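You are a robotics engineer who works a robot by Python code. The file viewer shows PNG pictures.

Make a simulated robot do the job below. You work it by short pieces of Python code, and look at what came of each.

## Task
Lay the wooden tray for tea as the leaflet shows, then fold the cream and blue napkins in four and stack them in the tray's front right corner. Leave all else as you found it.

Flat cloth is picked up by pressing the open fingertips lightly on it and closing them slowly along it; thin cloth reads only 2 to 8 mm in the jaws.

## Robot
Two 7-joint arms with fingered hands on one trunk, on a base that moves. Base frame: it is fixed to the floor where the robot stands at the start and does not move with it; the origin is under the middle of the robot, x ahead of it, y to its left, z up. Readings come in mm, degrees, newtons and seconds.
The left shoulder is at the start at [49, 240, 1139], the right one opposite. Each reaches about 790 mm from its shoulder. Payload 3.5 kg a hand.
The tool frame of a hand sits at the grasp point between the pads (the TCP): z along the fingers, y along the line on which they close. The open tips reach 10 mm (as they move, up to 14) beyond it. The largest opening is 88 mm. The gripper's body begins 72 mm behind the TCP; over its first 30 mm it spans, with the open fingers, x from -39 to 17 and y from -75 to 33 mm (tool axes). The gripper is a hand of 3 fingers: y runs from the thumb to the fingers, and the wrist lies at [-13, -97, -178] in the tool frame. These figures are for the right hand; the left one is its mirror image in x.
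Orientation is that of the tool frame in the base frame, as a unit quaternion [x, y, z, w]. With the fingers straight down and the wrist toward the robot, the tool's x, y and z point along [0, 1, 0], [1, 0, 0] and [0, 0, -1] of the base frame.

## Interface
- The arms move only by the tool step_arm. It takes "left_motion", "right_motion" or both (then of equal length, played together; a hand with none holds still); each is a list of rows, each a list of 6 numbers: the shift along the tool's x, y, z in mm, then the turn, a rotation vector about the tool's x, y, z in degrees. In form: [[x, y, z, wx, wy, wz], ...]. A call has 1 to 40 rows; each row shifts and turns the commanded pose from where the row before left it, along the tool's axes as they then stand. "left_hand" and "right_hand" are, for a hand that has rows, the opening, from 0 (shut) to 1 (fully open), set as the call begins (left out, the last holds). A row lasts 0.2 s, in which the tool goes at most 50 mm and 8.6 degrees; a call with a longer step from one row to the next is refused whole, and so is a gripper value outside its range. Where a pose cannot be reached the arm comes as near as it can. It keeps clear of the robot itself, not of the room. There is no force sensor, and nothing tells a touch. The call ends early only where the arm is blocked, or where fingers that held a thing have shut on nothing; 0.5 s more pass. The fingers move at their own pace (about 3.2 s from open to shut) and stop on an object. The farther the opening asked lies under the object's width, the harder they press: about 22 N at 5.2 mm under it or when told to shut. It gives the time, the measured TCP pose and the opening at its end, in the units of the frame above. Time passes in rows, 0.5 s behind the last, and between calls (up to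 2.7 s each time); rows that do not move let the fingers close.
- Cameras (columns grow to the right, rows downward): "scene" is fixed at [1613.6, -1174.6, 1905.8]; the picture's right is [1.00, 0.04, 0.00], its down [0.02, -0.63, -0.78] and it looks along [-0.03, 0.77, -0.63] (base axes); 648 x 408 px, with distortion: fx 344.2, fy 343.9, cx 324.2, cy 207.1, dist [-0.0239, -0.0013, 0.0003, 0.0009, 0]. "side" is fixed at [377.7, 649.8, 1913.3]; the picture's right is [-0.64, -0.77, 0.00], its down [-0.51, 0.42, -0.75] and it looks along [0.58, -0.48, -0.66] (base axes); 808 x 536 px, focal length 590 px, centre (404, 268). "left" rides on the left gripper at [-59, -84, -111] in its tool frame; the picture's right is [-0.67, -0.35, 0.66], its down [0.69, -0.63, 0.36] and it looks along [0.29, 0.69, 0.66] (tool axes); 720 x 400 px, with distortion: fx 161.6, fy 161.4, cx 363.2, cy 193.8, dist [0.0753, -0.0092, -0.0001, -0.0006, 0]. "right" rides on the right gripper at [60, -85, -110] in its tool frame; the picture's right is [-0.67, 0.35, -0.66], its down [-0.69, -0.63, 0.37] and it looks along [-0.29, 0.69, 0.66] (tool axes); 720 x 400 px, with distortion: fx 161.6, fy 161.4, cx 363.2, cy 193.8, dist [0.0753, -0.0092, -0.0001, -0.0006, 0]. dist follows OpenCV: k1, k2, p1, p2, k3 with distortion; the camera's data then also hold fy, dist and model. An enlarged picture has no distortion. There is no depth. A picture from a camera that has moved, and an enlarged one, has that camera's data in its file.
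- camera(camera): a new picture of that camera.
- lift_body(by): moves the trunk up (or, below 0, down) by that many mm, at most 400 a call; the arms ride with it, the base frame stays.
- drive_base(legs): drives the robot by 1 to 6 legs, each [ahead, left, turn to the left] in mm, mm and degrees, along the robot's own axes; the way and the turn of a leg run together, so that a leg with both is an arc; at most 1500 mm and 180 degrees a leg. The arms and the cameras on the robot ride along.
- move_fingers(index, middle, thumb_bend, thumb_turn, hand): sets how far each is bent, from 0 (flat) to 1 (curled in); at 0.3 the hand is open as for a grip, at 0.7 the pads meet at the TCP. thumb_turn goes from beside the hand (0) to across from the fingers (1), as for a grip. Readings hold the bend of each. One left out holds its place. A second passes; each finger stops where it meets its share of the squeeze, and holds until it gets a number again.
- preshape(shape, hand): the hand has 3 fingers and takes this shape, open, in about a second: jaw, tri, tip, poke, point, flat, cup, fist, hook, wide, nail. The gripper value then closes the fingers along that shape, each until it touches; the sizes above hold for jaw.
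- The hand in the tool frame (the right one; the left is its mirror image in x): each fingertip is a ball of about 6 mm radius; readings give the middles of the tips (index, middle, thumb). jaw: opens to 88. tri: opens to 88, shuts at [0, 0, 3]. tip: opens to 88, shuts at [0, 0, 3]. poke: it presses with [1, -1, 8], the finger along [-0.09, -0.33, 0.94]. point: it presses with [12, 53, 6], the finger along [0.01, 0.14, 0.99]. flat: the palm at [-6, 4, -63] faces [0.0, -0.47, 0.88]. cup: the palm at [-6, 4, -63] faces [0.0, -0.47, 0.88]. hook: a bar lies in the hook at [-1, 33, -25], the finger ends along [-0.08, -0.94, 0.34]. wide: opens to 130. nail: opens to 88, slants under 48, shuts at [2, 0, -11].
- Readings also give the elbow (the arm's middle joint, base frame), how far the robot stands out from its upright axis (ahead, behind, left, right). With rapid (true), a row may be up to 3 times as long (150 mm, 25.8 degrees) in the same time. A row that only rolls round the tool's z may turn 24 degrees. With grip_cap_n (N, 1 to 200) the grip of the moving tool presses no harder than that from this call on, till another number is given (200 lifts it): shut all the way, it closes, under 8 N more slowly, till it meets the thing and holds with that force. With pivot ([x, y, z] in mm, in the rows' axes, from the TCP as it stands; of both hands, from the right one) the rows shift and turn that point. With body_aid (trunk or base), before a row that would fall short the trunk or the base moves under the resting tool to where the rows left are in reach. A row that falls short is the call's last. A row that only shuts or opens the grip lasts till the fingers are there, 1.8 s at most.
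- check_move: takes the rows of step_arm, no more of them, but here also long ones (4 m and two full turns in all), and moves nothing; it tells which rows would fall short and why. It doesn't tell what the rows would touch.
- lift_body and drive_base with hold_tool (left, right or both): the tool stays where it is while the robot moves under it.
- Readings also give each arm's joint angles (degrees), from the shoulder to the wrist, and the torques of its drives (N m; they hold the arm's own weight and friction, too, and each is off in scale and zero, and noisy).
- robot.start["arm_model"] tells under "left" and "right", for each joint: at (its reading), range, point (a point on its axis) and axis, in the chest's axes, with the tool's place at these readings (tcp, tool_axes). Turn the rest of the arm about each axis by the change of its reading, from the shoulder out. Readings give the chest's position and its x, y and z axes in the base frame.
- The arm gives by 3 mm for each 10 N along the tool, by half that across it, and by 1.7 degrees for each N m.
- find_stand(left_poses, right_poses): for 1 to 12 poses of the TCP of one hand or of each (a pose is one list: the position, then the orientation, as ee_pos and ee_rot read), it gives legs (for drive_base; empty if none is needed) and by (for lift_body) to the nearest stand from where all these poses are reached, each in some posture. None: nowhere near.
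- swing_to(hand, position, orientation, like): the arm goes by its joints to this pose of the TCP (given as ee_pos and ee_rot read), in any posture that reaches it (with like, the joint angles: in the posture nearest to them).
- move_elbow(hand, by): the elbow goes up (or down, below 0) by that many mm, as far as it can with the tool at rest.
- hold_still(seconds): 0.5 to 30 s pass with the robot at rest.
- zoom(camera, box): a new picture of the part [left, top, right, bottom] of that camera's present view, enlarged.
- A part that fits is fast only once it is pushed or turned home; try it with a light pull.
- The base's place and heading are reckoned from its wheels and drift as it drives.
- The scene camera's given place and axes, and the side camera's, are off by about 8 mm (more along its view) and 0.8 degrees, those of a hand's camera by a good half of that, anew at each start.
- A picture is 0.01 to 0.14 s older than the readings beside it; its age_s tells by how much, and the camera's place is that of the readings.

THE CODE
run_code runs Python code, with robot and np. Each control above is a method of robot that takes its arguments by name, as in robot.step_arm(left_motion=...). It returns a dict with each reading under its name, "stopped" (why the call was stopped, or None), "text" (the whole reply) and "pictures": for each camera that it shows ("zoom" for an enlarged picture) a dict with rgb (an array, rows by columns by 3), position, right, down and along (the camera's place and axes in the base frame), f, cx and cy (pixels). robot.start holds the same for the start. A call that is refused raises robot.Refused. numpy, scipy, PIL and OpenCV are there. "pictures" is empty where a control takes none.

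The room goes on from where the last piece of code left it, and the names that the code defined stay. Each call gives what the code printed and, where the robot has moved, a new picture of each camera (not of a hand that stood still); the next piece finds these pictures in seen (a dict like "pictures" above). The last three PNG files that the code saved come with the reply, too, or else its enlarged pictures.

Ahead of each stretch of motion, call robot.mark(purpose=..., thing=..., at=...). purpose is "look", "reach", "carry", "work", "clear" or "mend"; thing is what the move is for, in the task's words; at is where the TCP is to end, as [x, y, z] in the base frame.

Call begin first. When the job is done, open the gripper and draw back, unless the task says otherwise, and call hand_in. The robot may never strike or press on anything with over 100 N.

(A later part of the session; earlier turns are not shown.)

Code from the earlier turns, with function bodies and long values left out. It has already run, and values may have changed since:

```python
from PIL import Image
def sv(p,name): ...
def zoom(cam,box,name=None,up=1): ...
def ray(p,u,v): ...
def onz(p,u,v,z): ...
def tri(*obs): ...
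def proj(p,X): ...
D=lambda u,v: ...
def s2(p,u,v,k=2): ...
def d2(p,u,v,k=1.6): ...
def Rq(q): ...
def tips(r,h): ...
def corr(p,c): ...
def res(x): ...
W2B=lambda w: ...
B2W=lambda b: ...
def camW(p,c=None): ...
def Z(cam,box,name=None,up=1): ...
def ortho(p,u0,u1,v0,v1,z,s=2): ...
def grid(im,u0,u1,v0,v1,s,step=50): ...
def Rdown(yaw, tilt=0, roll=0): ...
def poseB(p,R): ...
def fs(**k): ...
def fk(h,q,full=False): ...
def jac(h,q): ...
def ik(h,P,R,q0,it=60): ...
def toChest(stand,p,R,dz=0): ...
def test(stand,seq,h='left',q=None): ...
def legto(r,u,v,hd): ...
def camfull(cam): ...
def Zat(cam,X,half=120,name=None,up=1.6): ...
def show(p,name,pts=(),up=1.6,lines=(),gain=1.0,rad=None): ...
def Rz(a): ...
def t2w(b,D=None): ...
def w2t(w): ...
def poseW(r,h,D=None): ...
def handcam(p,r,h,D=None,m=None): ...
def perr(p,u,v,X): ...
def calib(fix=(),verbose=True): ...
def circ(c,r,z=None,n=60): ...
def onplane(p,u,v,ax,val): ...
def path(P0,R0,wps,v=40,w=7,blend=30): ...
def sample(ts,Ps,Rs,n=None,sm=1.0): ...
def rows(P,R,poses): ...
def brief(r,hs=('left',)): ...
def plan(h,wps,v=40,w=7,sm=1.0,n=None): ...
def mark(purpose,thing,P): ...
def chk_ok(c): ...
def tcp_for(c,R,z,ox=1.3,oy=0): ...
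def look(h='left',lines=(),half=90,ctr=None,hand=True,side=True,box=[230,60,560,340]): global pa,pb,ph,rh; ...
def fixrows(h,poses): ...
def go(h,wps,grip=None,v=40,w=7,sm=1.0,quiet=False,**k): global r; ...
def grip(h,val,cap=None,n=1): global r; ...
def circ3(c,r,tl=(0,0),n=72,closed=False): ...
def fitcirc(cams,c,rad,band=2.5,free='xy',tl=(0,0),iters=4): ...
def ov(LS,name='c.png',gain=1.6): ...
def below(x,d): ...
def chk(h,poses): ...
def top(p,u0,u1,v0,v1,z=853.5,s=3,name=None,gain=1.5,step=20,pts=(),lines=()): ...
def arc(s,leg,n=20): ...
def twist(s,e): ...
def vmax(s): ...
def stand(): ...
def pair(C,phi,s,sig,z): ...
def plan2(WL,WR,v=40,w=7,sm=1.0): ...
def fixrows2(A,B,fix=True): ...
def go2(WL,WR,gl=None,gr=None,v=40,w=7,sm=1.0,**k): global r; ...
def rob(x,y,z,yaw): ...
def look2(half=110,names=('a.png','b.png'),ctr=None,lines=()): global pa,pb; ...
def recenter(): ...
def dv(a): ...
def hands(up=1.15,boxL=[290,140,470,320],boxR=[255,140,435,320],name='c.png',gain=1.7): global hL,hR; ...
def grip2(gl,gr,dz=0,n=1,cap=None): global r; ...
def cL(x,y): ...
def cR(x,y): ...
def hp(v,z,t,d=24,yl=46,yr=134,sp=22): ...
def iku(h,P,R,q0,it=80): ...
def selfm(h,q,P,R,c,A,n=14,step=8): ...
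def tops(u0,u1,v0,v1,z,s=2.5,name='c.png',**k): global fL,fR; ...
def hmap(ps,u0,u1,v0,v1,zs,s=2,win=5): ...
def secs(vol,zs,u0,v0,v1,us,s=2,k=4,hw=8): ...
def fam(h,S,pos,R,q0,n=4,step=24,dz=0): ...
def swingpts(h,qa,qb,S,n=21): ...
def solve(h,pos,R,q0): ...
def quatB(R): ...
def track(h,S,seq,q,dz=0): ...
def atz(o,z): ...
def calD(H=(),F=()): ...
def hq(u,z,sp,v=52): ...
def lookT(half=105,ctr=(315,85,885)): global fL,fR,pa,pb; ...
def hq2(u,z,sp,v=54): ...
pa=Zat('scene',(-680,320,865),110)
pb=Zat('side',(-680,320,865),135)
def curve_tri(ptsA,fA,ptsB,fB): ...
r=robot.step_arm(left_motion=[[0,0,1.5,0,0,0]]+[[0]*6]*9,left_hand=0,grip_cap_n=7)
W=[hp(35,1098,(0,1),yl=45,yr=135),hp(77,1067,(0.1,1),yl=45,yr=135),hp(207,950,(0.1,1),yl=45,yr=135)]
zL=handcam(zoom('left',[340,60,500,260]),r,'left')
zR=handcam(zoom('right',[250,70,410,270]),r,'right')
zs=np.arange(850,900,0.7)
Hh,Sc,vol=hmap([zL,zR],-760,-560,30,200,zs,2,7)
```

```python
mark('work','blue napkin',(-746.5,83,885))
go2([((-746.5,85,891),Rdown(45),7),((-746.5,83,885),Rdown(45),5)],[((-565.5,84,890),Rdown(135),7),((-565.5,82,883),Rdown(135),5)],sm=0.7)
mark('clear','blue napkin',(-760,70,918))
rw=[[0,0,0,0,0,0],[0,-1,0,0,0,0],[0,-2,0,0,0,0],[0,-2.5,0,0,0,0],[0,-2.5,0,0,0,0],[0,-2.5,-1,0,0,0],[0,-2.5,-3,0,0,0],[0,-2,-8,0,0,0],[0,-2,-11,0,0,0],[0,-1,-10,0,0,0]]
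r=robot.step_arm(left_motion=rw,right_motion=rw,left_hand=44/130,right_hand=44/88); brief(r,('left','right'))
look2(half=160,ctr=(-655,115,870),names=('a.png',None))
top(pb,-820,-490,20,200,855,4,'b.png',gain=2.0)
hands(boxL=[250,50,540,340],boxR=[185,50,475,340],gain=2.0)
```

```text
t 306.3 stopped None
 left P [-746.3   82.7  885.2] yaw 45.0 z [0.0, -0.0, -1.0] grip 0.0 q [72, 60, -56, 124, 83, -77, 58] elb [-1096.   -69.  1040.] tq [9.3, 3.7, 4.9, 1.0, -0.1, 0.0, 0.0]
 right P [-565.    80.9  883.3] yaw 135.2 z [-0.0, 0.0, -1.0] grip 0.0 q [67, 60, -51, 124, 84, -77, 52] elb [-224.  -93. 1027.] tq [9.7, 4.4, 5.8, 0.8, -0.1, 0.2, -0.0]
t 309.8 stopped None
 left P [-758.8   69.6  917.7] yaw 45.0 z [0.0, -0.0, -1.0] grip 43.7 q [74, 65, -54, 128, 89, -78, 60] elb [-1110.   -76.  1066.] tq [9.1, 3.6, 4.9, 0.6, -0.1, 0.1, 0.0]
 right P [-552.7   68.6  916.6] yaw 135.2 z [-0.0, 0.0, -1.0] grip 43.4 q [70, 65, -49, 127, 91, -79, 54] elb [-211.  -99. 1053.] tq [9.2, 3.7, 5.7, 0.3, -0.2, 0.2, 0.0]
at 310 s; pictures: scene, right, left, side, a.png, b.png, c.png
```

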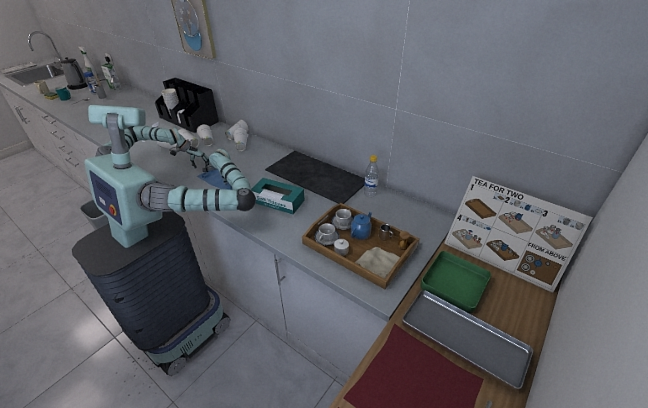

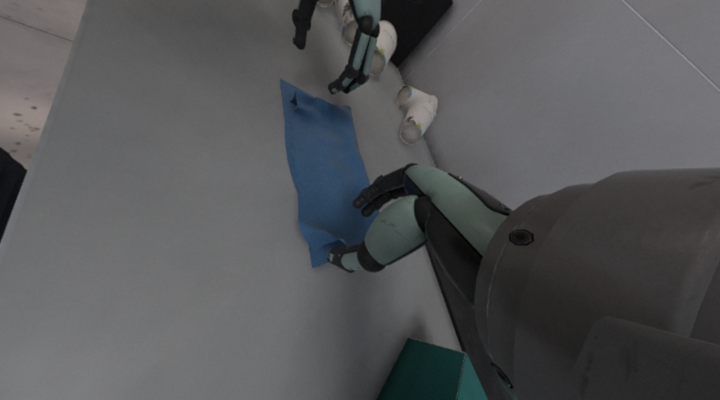

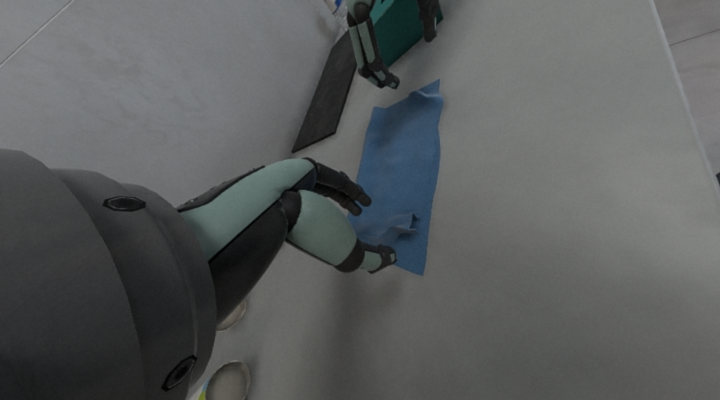

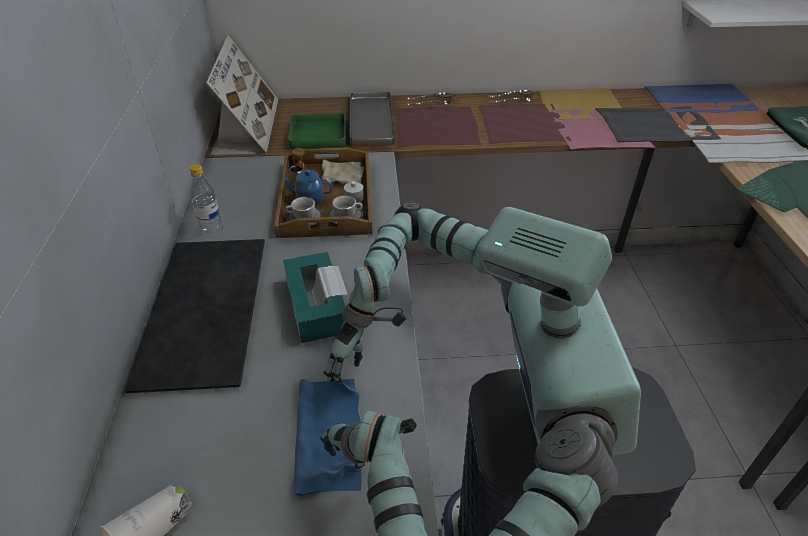

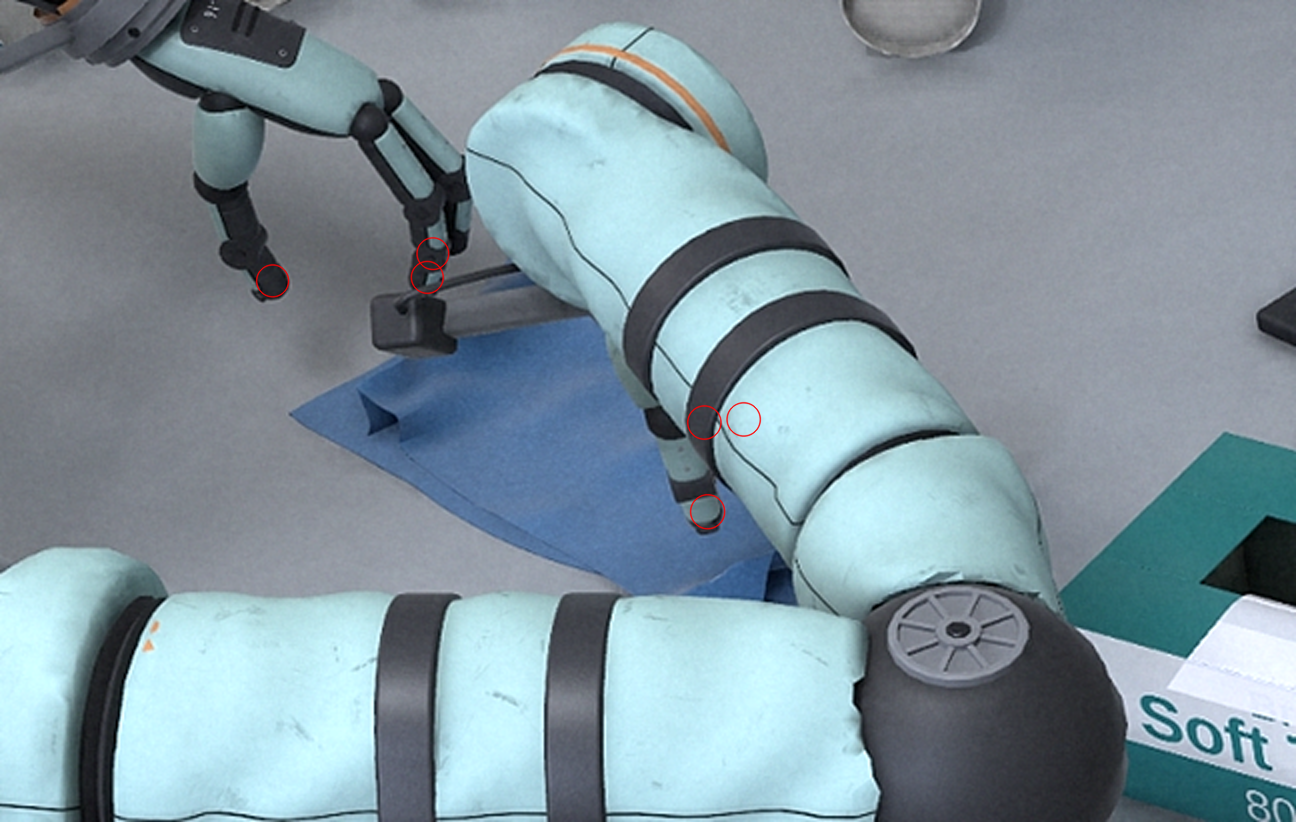

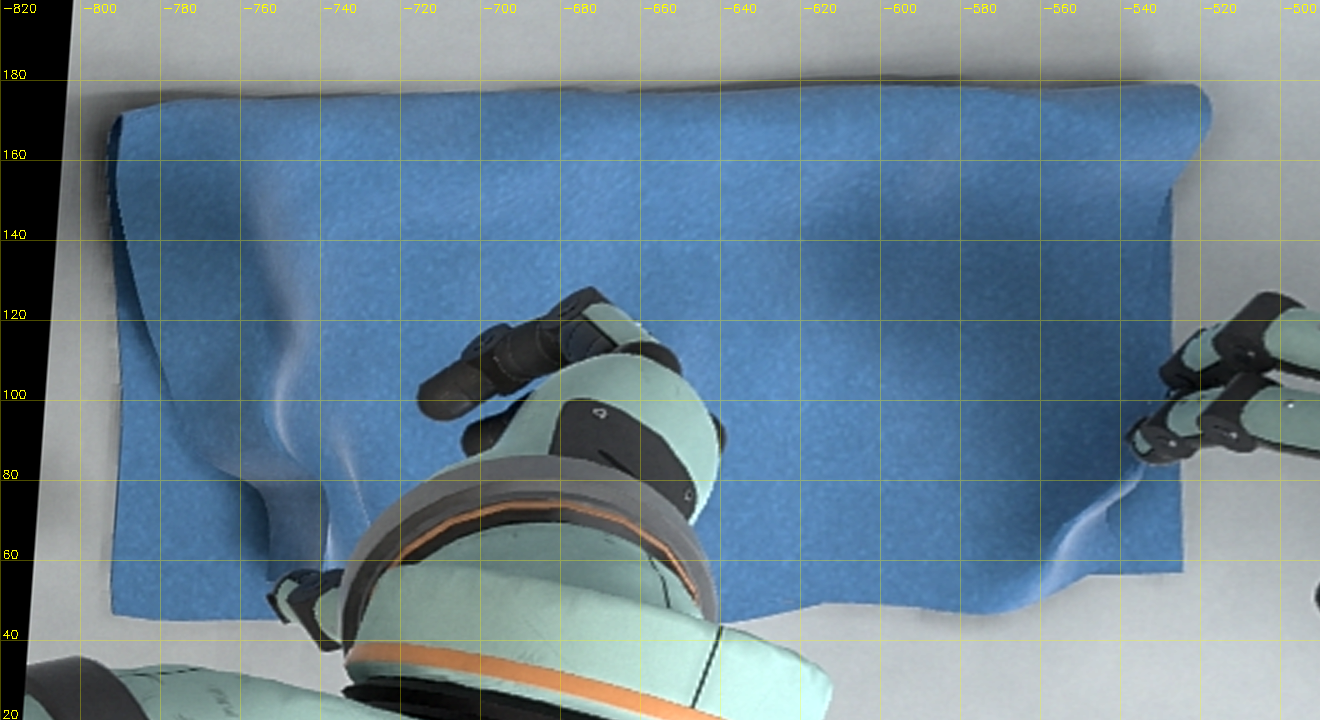

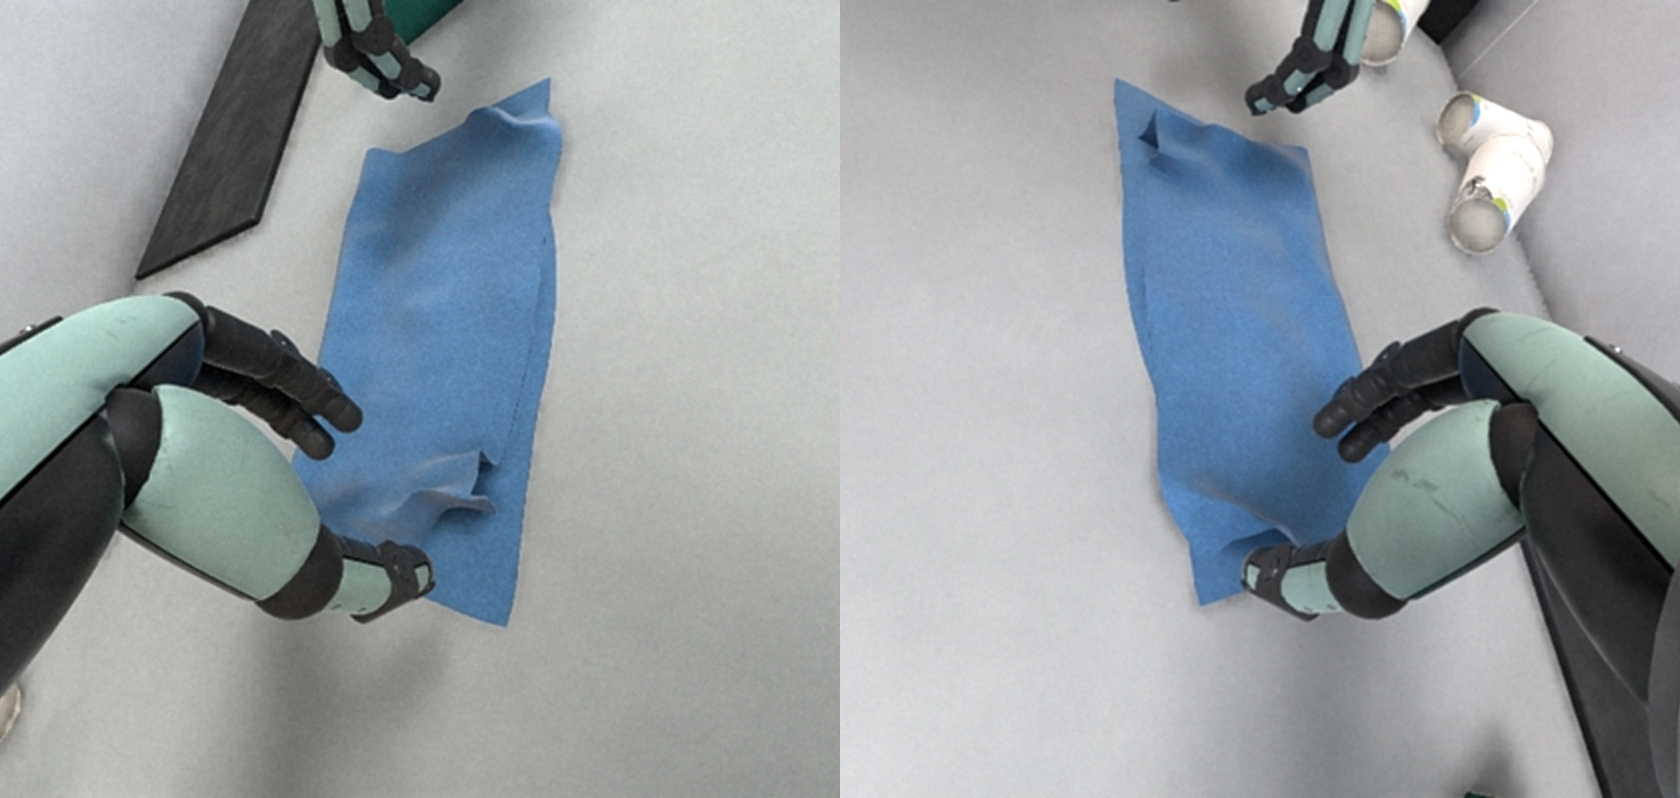

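```python
hands(boxL=[375,195,445,265],boxR=[295,210,365,280],gain=2.3)
pa=Zat('scene',(-750,65,862),40); show(pa,'a.png',up=2,gain=2.0)
zR=handcam(zoom('right',[270,70,330,130]),r,'right'); zL=handcam(zoom('left',[395,65,455,125]),r,'left')
Image.fromarray(np.hstack([show(p,None,up=2,gain=2.3)[:,300:1140] for p in (zL,zR)])).save('b.png')
```

```text
at 310 s; pictures: c.png, a.png, b.png
```

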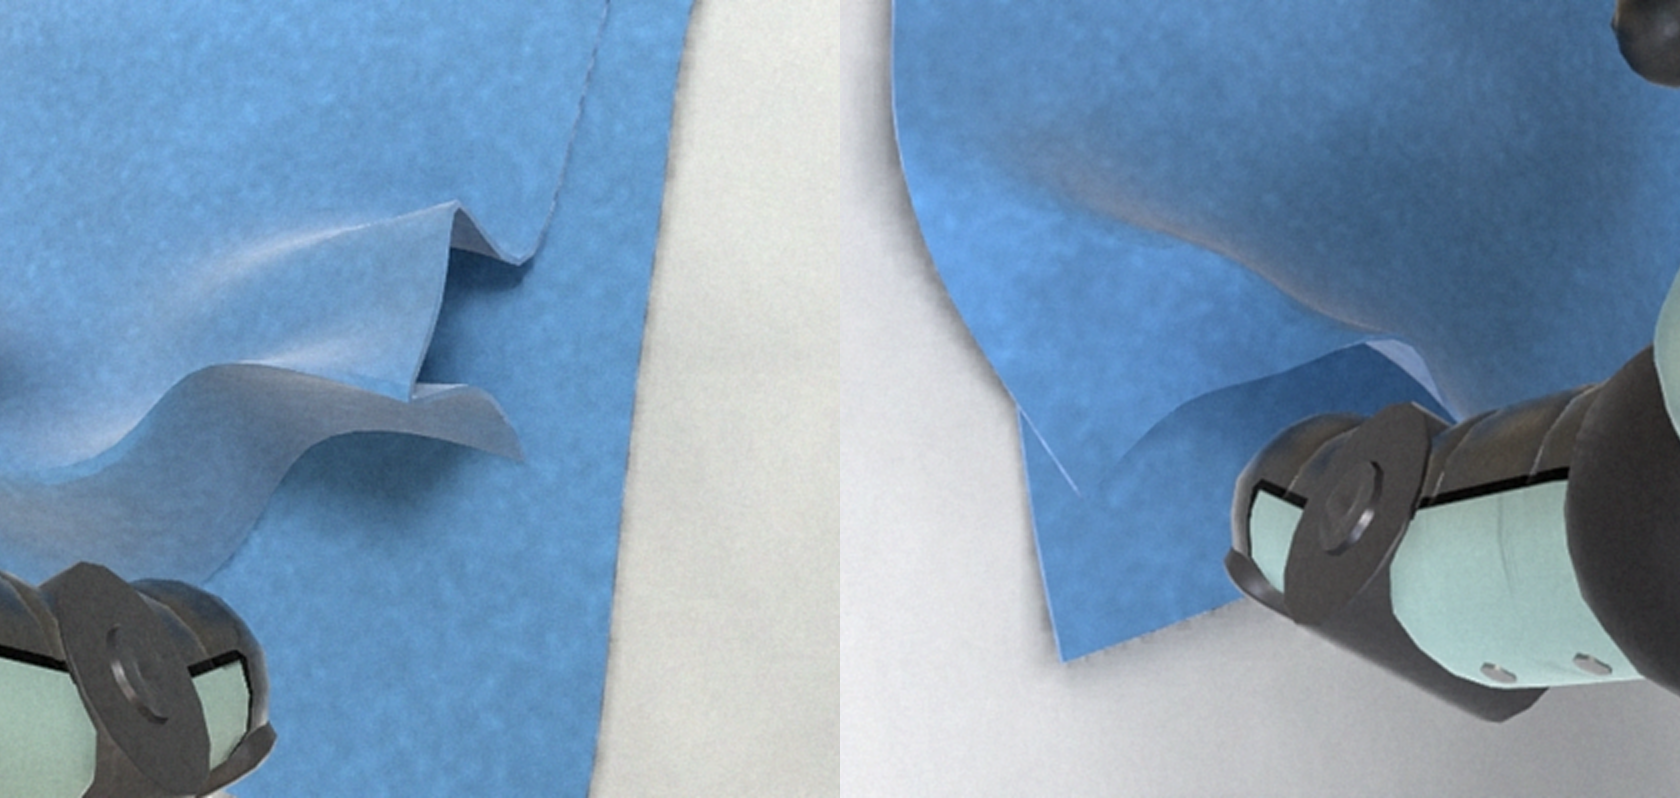

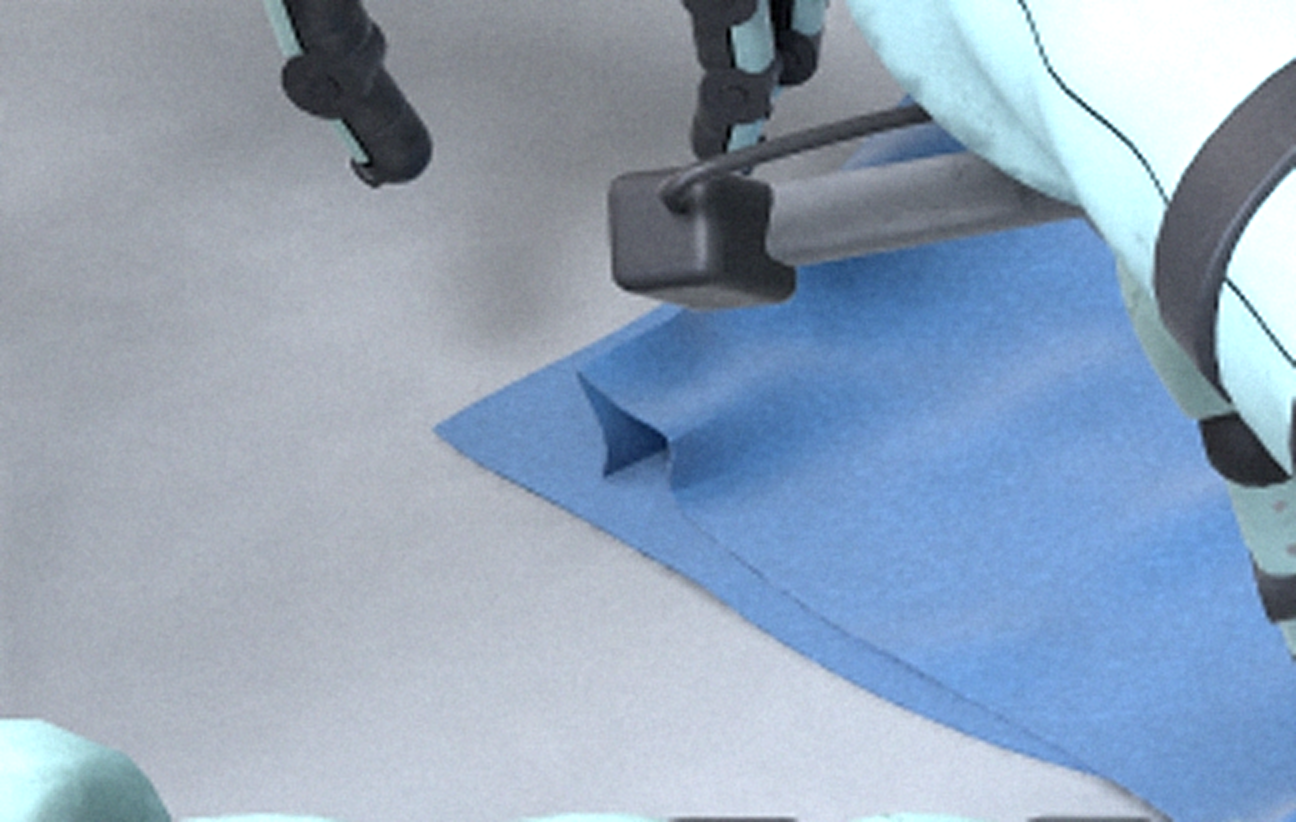

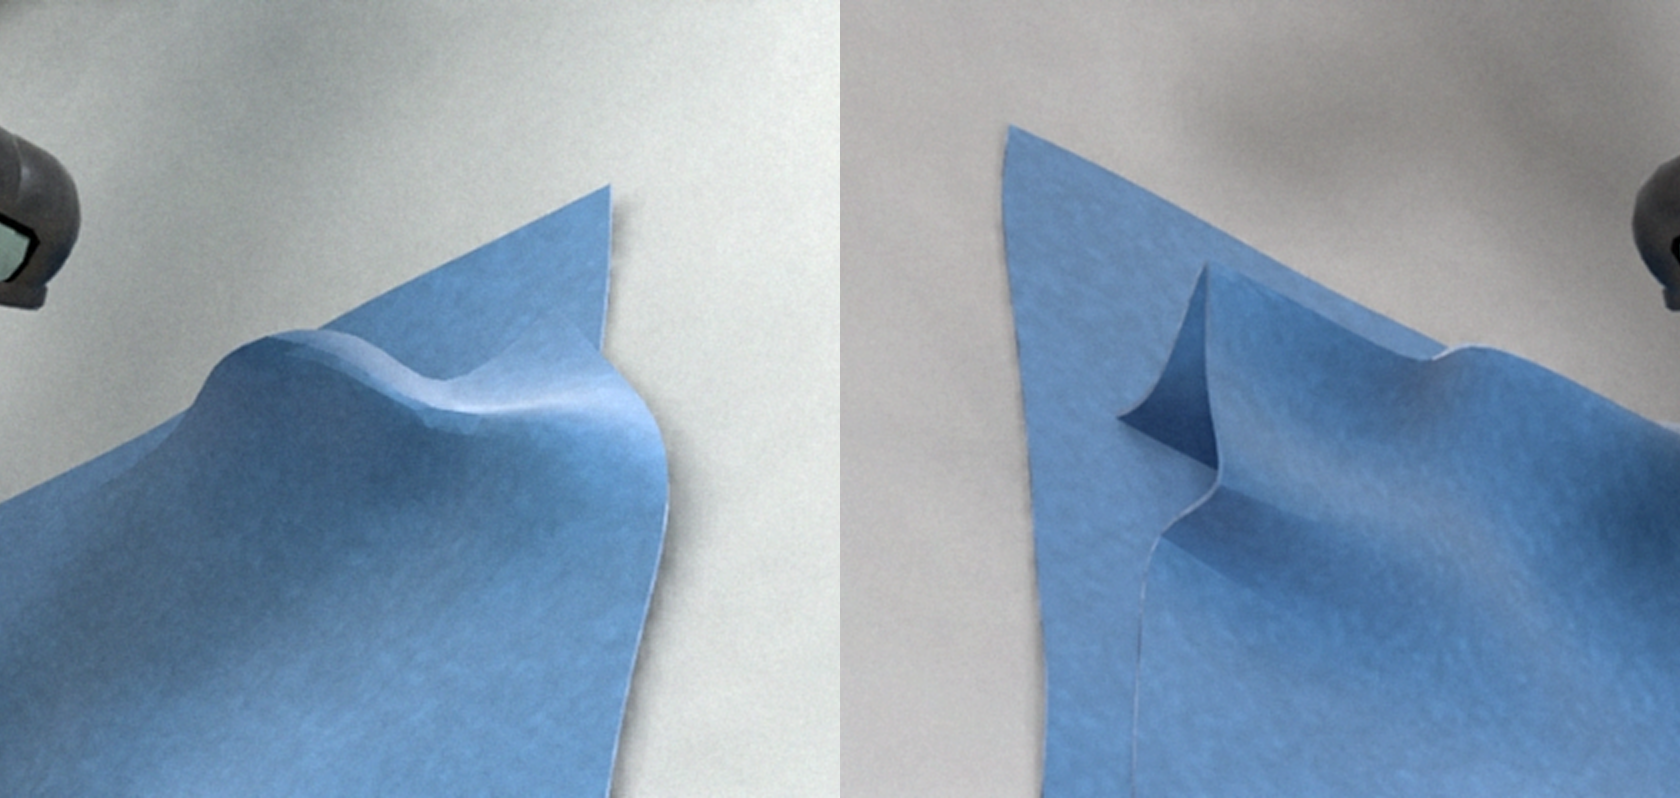

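```python
def zr(x,y): return (zR,(x-540)/2,y/2)
def zl(x,y): return (zL,(x+300)/2,y/2)
print('L tip',tri(cL(525,463),zr(1117,416),s2(pa,605,477)))
print('L crest1',tri(cL(411,399),zr(1207,263),s2(pa,578,372)))
print('L crest2',tri(cL(457,202),zr(1219,478),s2(pa,670,440)))
print('L foot',tri(cL(521,264),zr(1160,536),s2(pa,675,490)))
print('BL',tri(zr(1009,124),s2(pa,433,429)))
print('R tip',tri(cR(1090,500),zl(555,308)),'R crest',tri(cR(1380,338),zl(285,332)),'BR',tri(cR(1064,661),zl(610,184)))
for x,y in [(320,438),(265,515),(215,575)]: print([onz(*cL(x,y),z).round() for z in (855,865)])
print(r['left_fingertips'],r['right_fingertips'])
```

```text
L tip (array([-752.9,   55.2,  852.8]), [0.6, 0.7, 0.6])
L crest1 (array([-751.8,   55.5,  875.5]), [0.7, 0.4, 0.8])
L crest2 (array([-731.7,   57.7,  868.1]), [0.8, 0.4, 0.8])
L foot (array([-734.3,   56.8,  856.3]), [0.3, 0.6, 0.4])
BL (array([-790.3,   46.4,  852.5]), [0.6, 0.6])
R tip (array([-538. ,   62.3,  853.5]), [0.0, 0.0]) R crest (array([-546.8,   84.5,  872. ]), [1.1, 1.1]) BR (array([-524.4,   57.2,  854.7]), [0.2, 0.2])
[array([-754.,   77.,  855.]), array([-755.,   71.,  865.])]
[array([-762.,   81.,  855.]), array([-763.,   75.,  865.])]
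[array([-769.,   86.,  855.]), array([-769.,   80.,  865.])]
[[-4.4, 28.1, 3.9], [10.2, 28.6, 2.6], [-0.2, -28.9, 2.7]] [[5.1, 28.3, 2.9], [-9.0, 27.3, 2.3], [-0.7, -29.5, 2.0]]
at 310 s; pictures: none, as the robot has not moved
```

```python
Rl=Rdown(45,6); Rr=Rdown(135,6)
mark('work','blue napkin',(-724,81.6,862.4))
go2([((-746,79,893),Rl,14),((-743,80,882),Rl,7),((-724,81.6,862.6),Rl,6)],[((-558,81,893),Rr,14),((-560,82,879),Rr,7),((-566.6,86.6,861.8),Rr,6)],sm=0.7)
print(t2w(tips(r,'left')),t2w(tips(r,'right')))
hands(boxL=[350,200,440,290],boxR=[285,205,375,295],gain=2.3)
pa=Zat('scene',(-750,65,862),40); show(pa,'a.png',up=2,gain=2.0);
```

```text
t 312.4 stopped None
 left P [-724.    80.7  865. ] yaw 44.8 z [0.07, 0.08, -0.99] grip 44.6 q [66, 56, -56, 126, 70, -73, 60] elb [-1089.   -72.  1009.] tq [7.8, 3.0, 2.9, 0.8, 0.1, -0.1, 0.0]
 right P [-565.7   85.5  864.5] yaw 134.9 z [-0.07, 0.07, -0.99] grip 44.0 q [60, 60, -49, 124, 74, -70, 50] elb [-217. -108. 1003.] tq [7.8, 3.8, 3.2, 0.4, 0.1, -0.0, 0.0]
[[-700.8   97.6  863.9]
 [-710.9  108.2  865.4]
 [-745.    61.6  858.6]] [[-589.4  102.1  864.4]
 [-578.7  111.3  865. ]
 [-544.8   66.2  860.5]]
at 312 s; pictures: scene, right, left, side, c.png, a.png
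```

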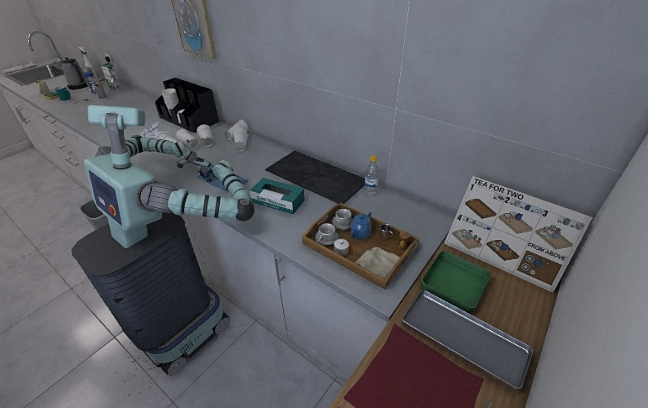

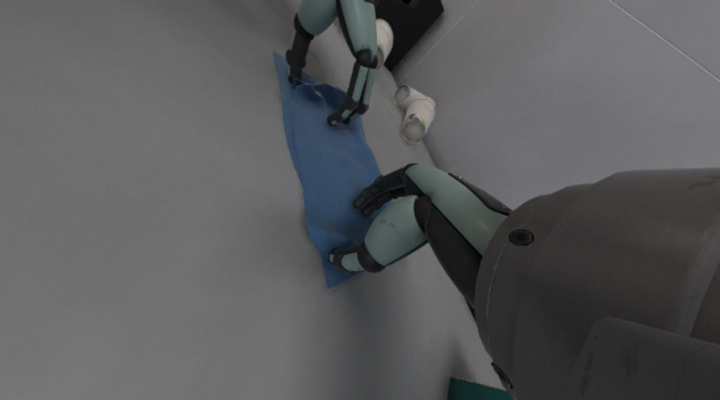

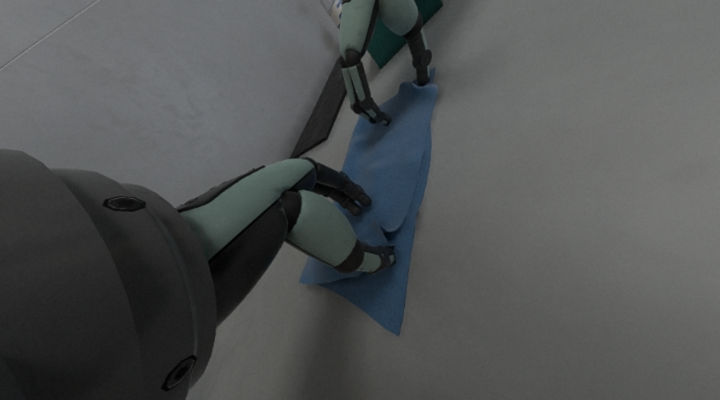

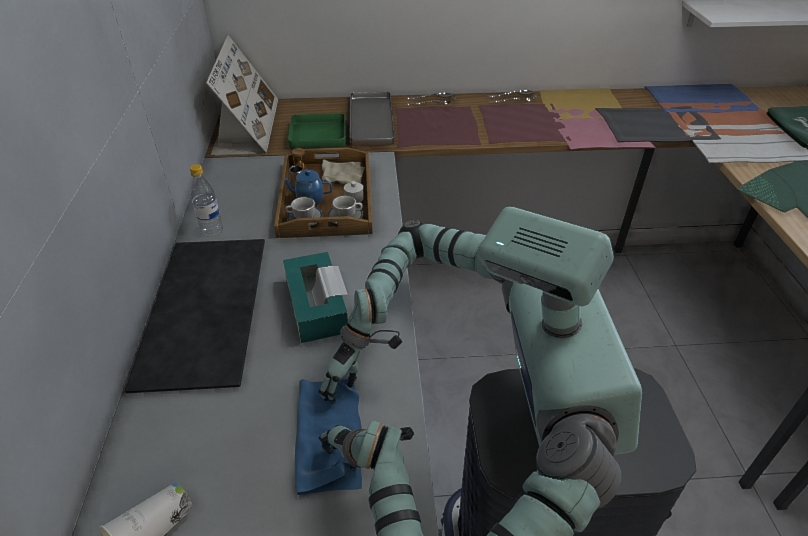

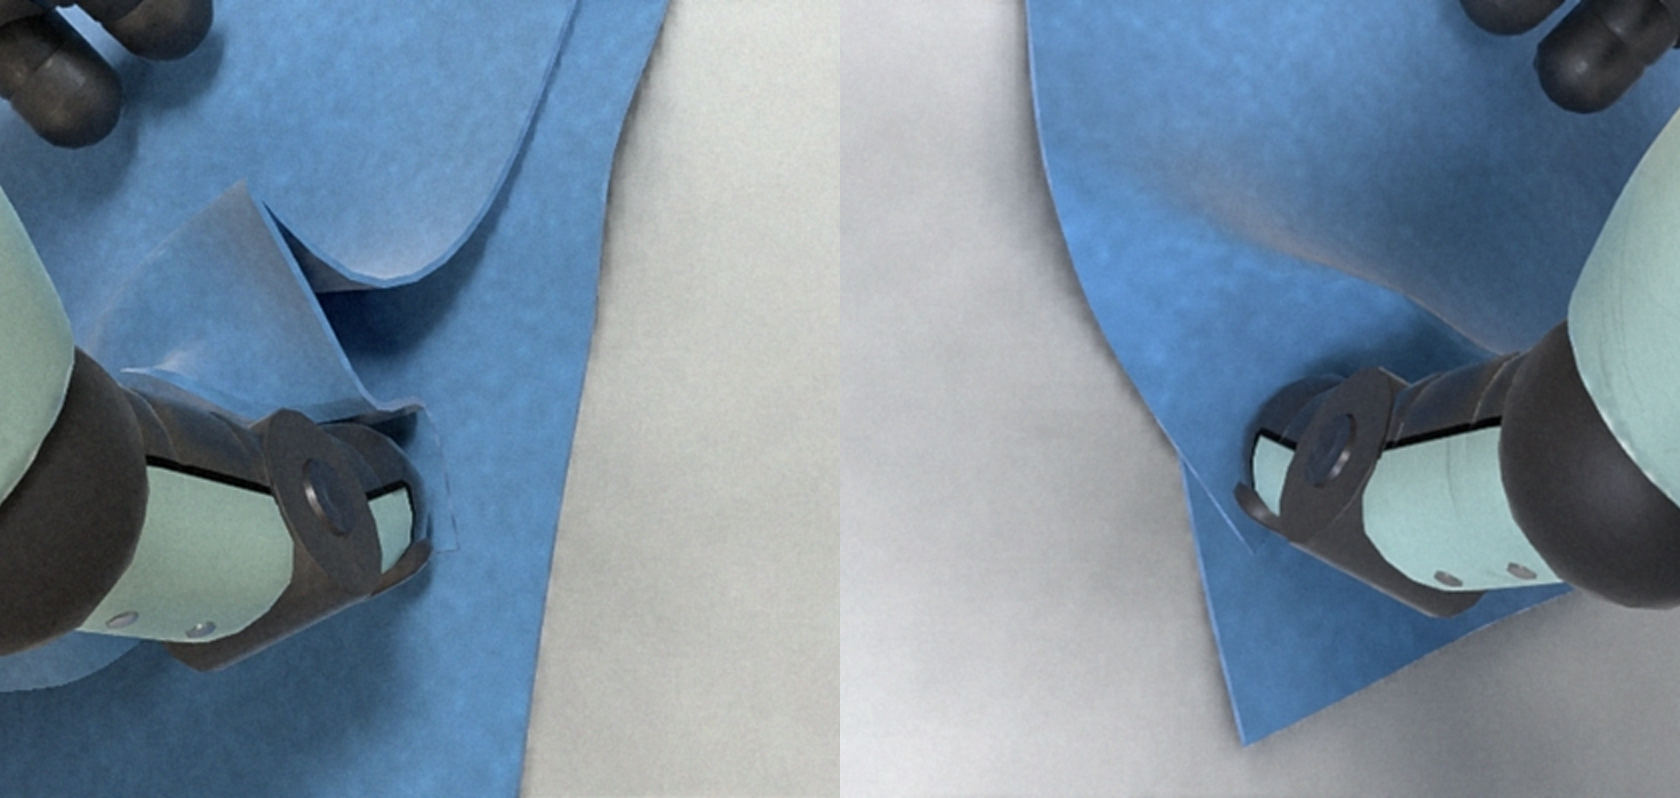

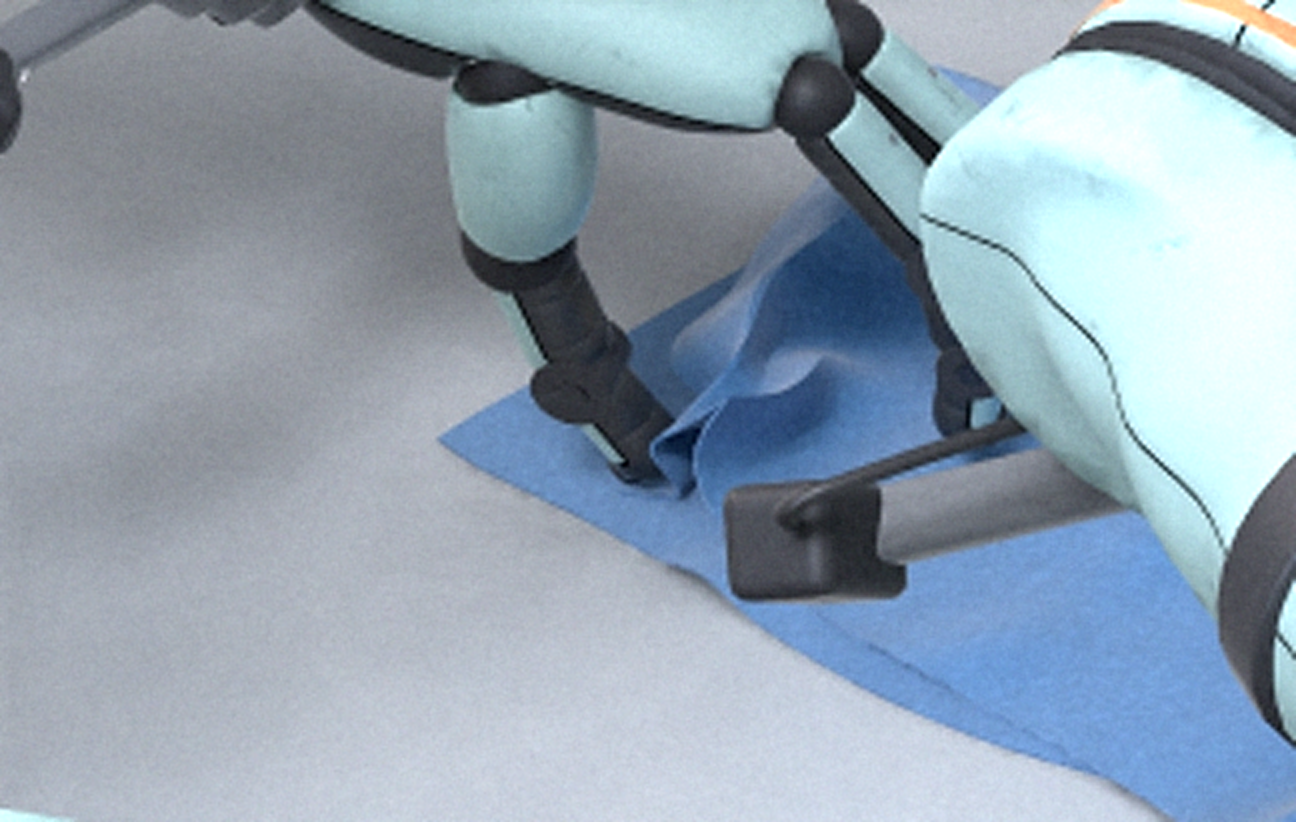

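```python
mark('work','blue napkin',(-765,75.5,863))
go2([((-765,75.5,863.2),Rl,5)],[((-555,83,861.8),Rr,5)],sm=0.7)
print(t2w(tips(r,'left')),t2w(tips(r,'right')))
hands(boxL=[320,170,450,300],boxR=[275,175,405,305],gain=2.3)
pa=Zat('scene',(-750,75,862),55); show(pa,'a.png',up=2,gain=2.0)
pb=Zat('side',(-655,115,870),160); top(pb,-820,-490,20,200,855,4,'b.png',gain=2.0);
```

```text
cmd offset right [ 0.9 -1.1  4. ]
t 314.9 stopped None
 left P [-763.6   75.9  864.8] yaw 45.6 z [0.08, 0.08, -0.99] grip 45.0 q [62, 64, -53, 129, 71, -67, 56] elb [-1124.  -101.  1020.] tq [6.4, 5.0, 3.0, 0.8, 0.0, -0.4, -0.1]
 right P [-555.3   82.   864.6] yaw 134.9 z [-0.07, 0.07, -0.99] grip 44.0 q [59, 62, -48, 126, 75, -69, 48] elb [-208. -117. 1006.] tq [7.7, 5.0, 3.9, 0.9, -0.0, -0.1, -0.0]
[[-740.6   93.   864.1]
 [-750.8  103.5  865.4]
 [-785.3   55.   858.7]] [[-579.    98.5  864.5]
 [-568.2  107.7  865.1]
 [-535.    62.4  859.9]]
at 315 s; pictures: scene, right, left, side, c.png, a.png, b.png
```

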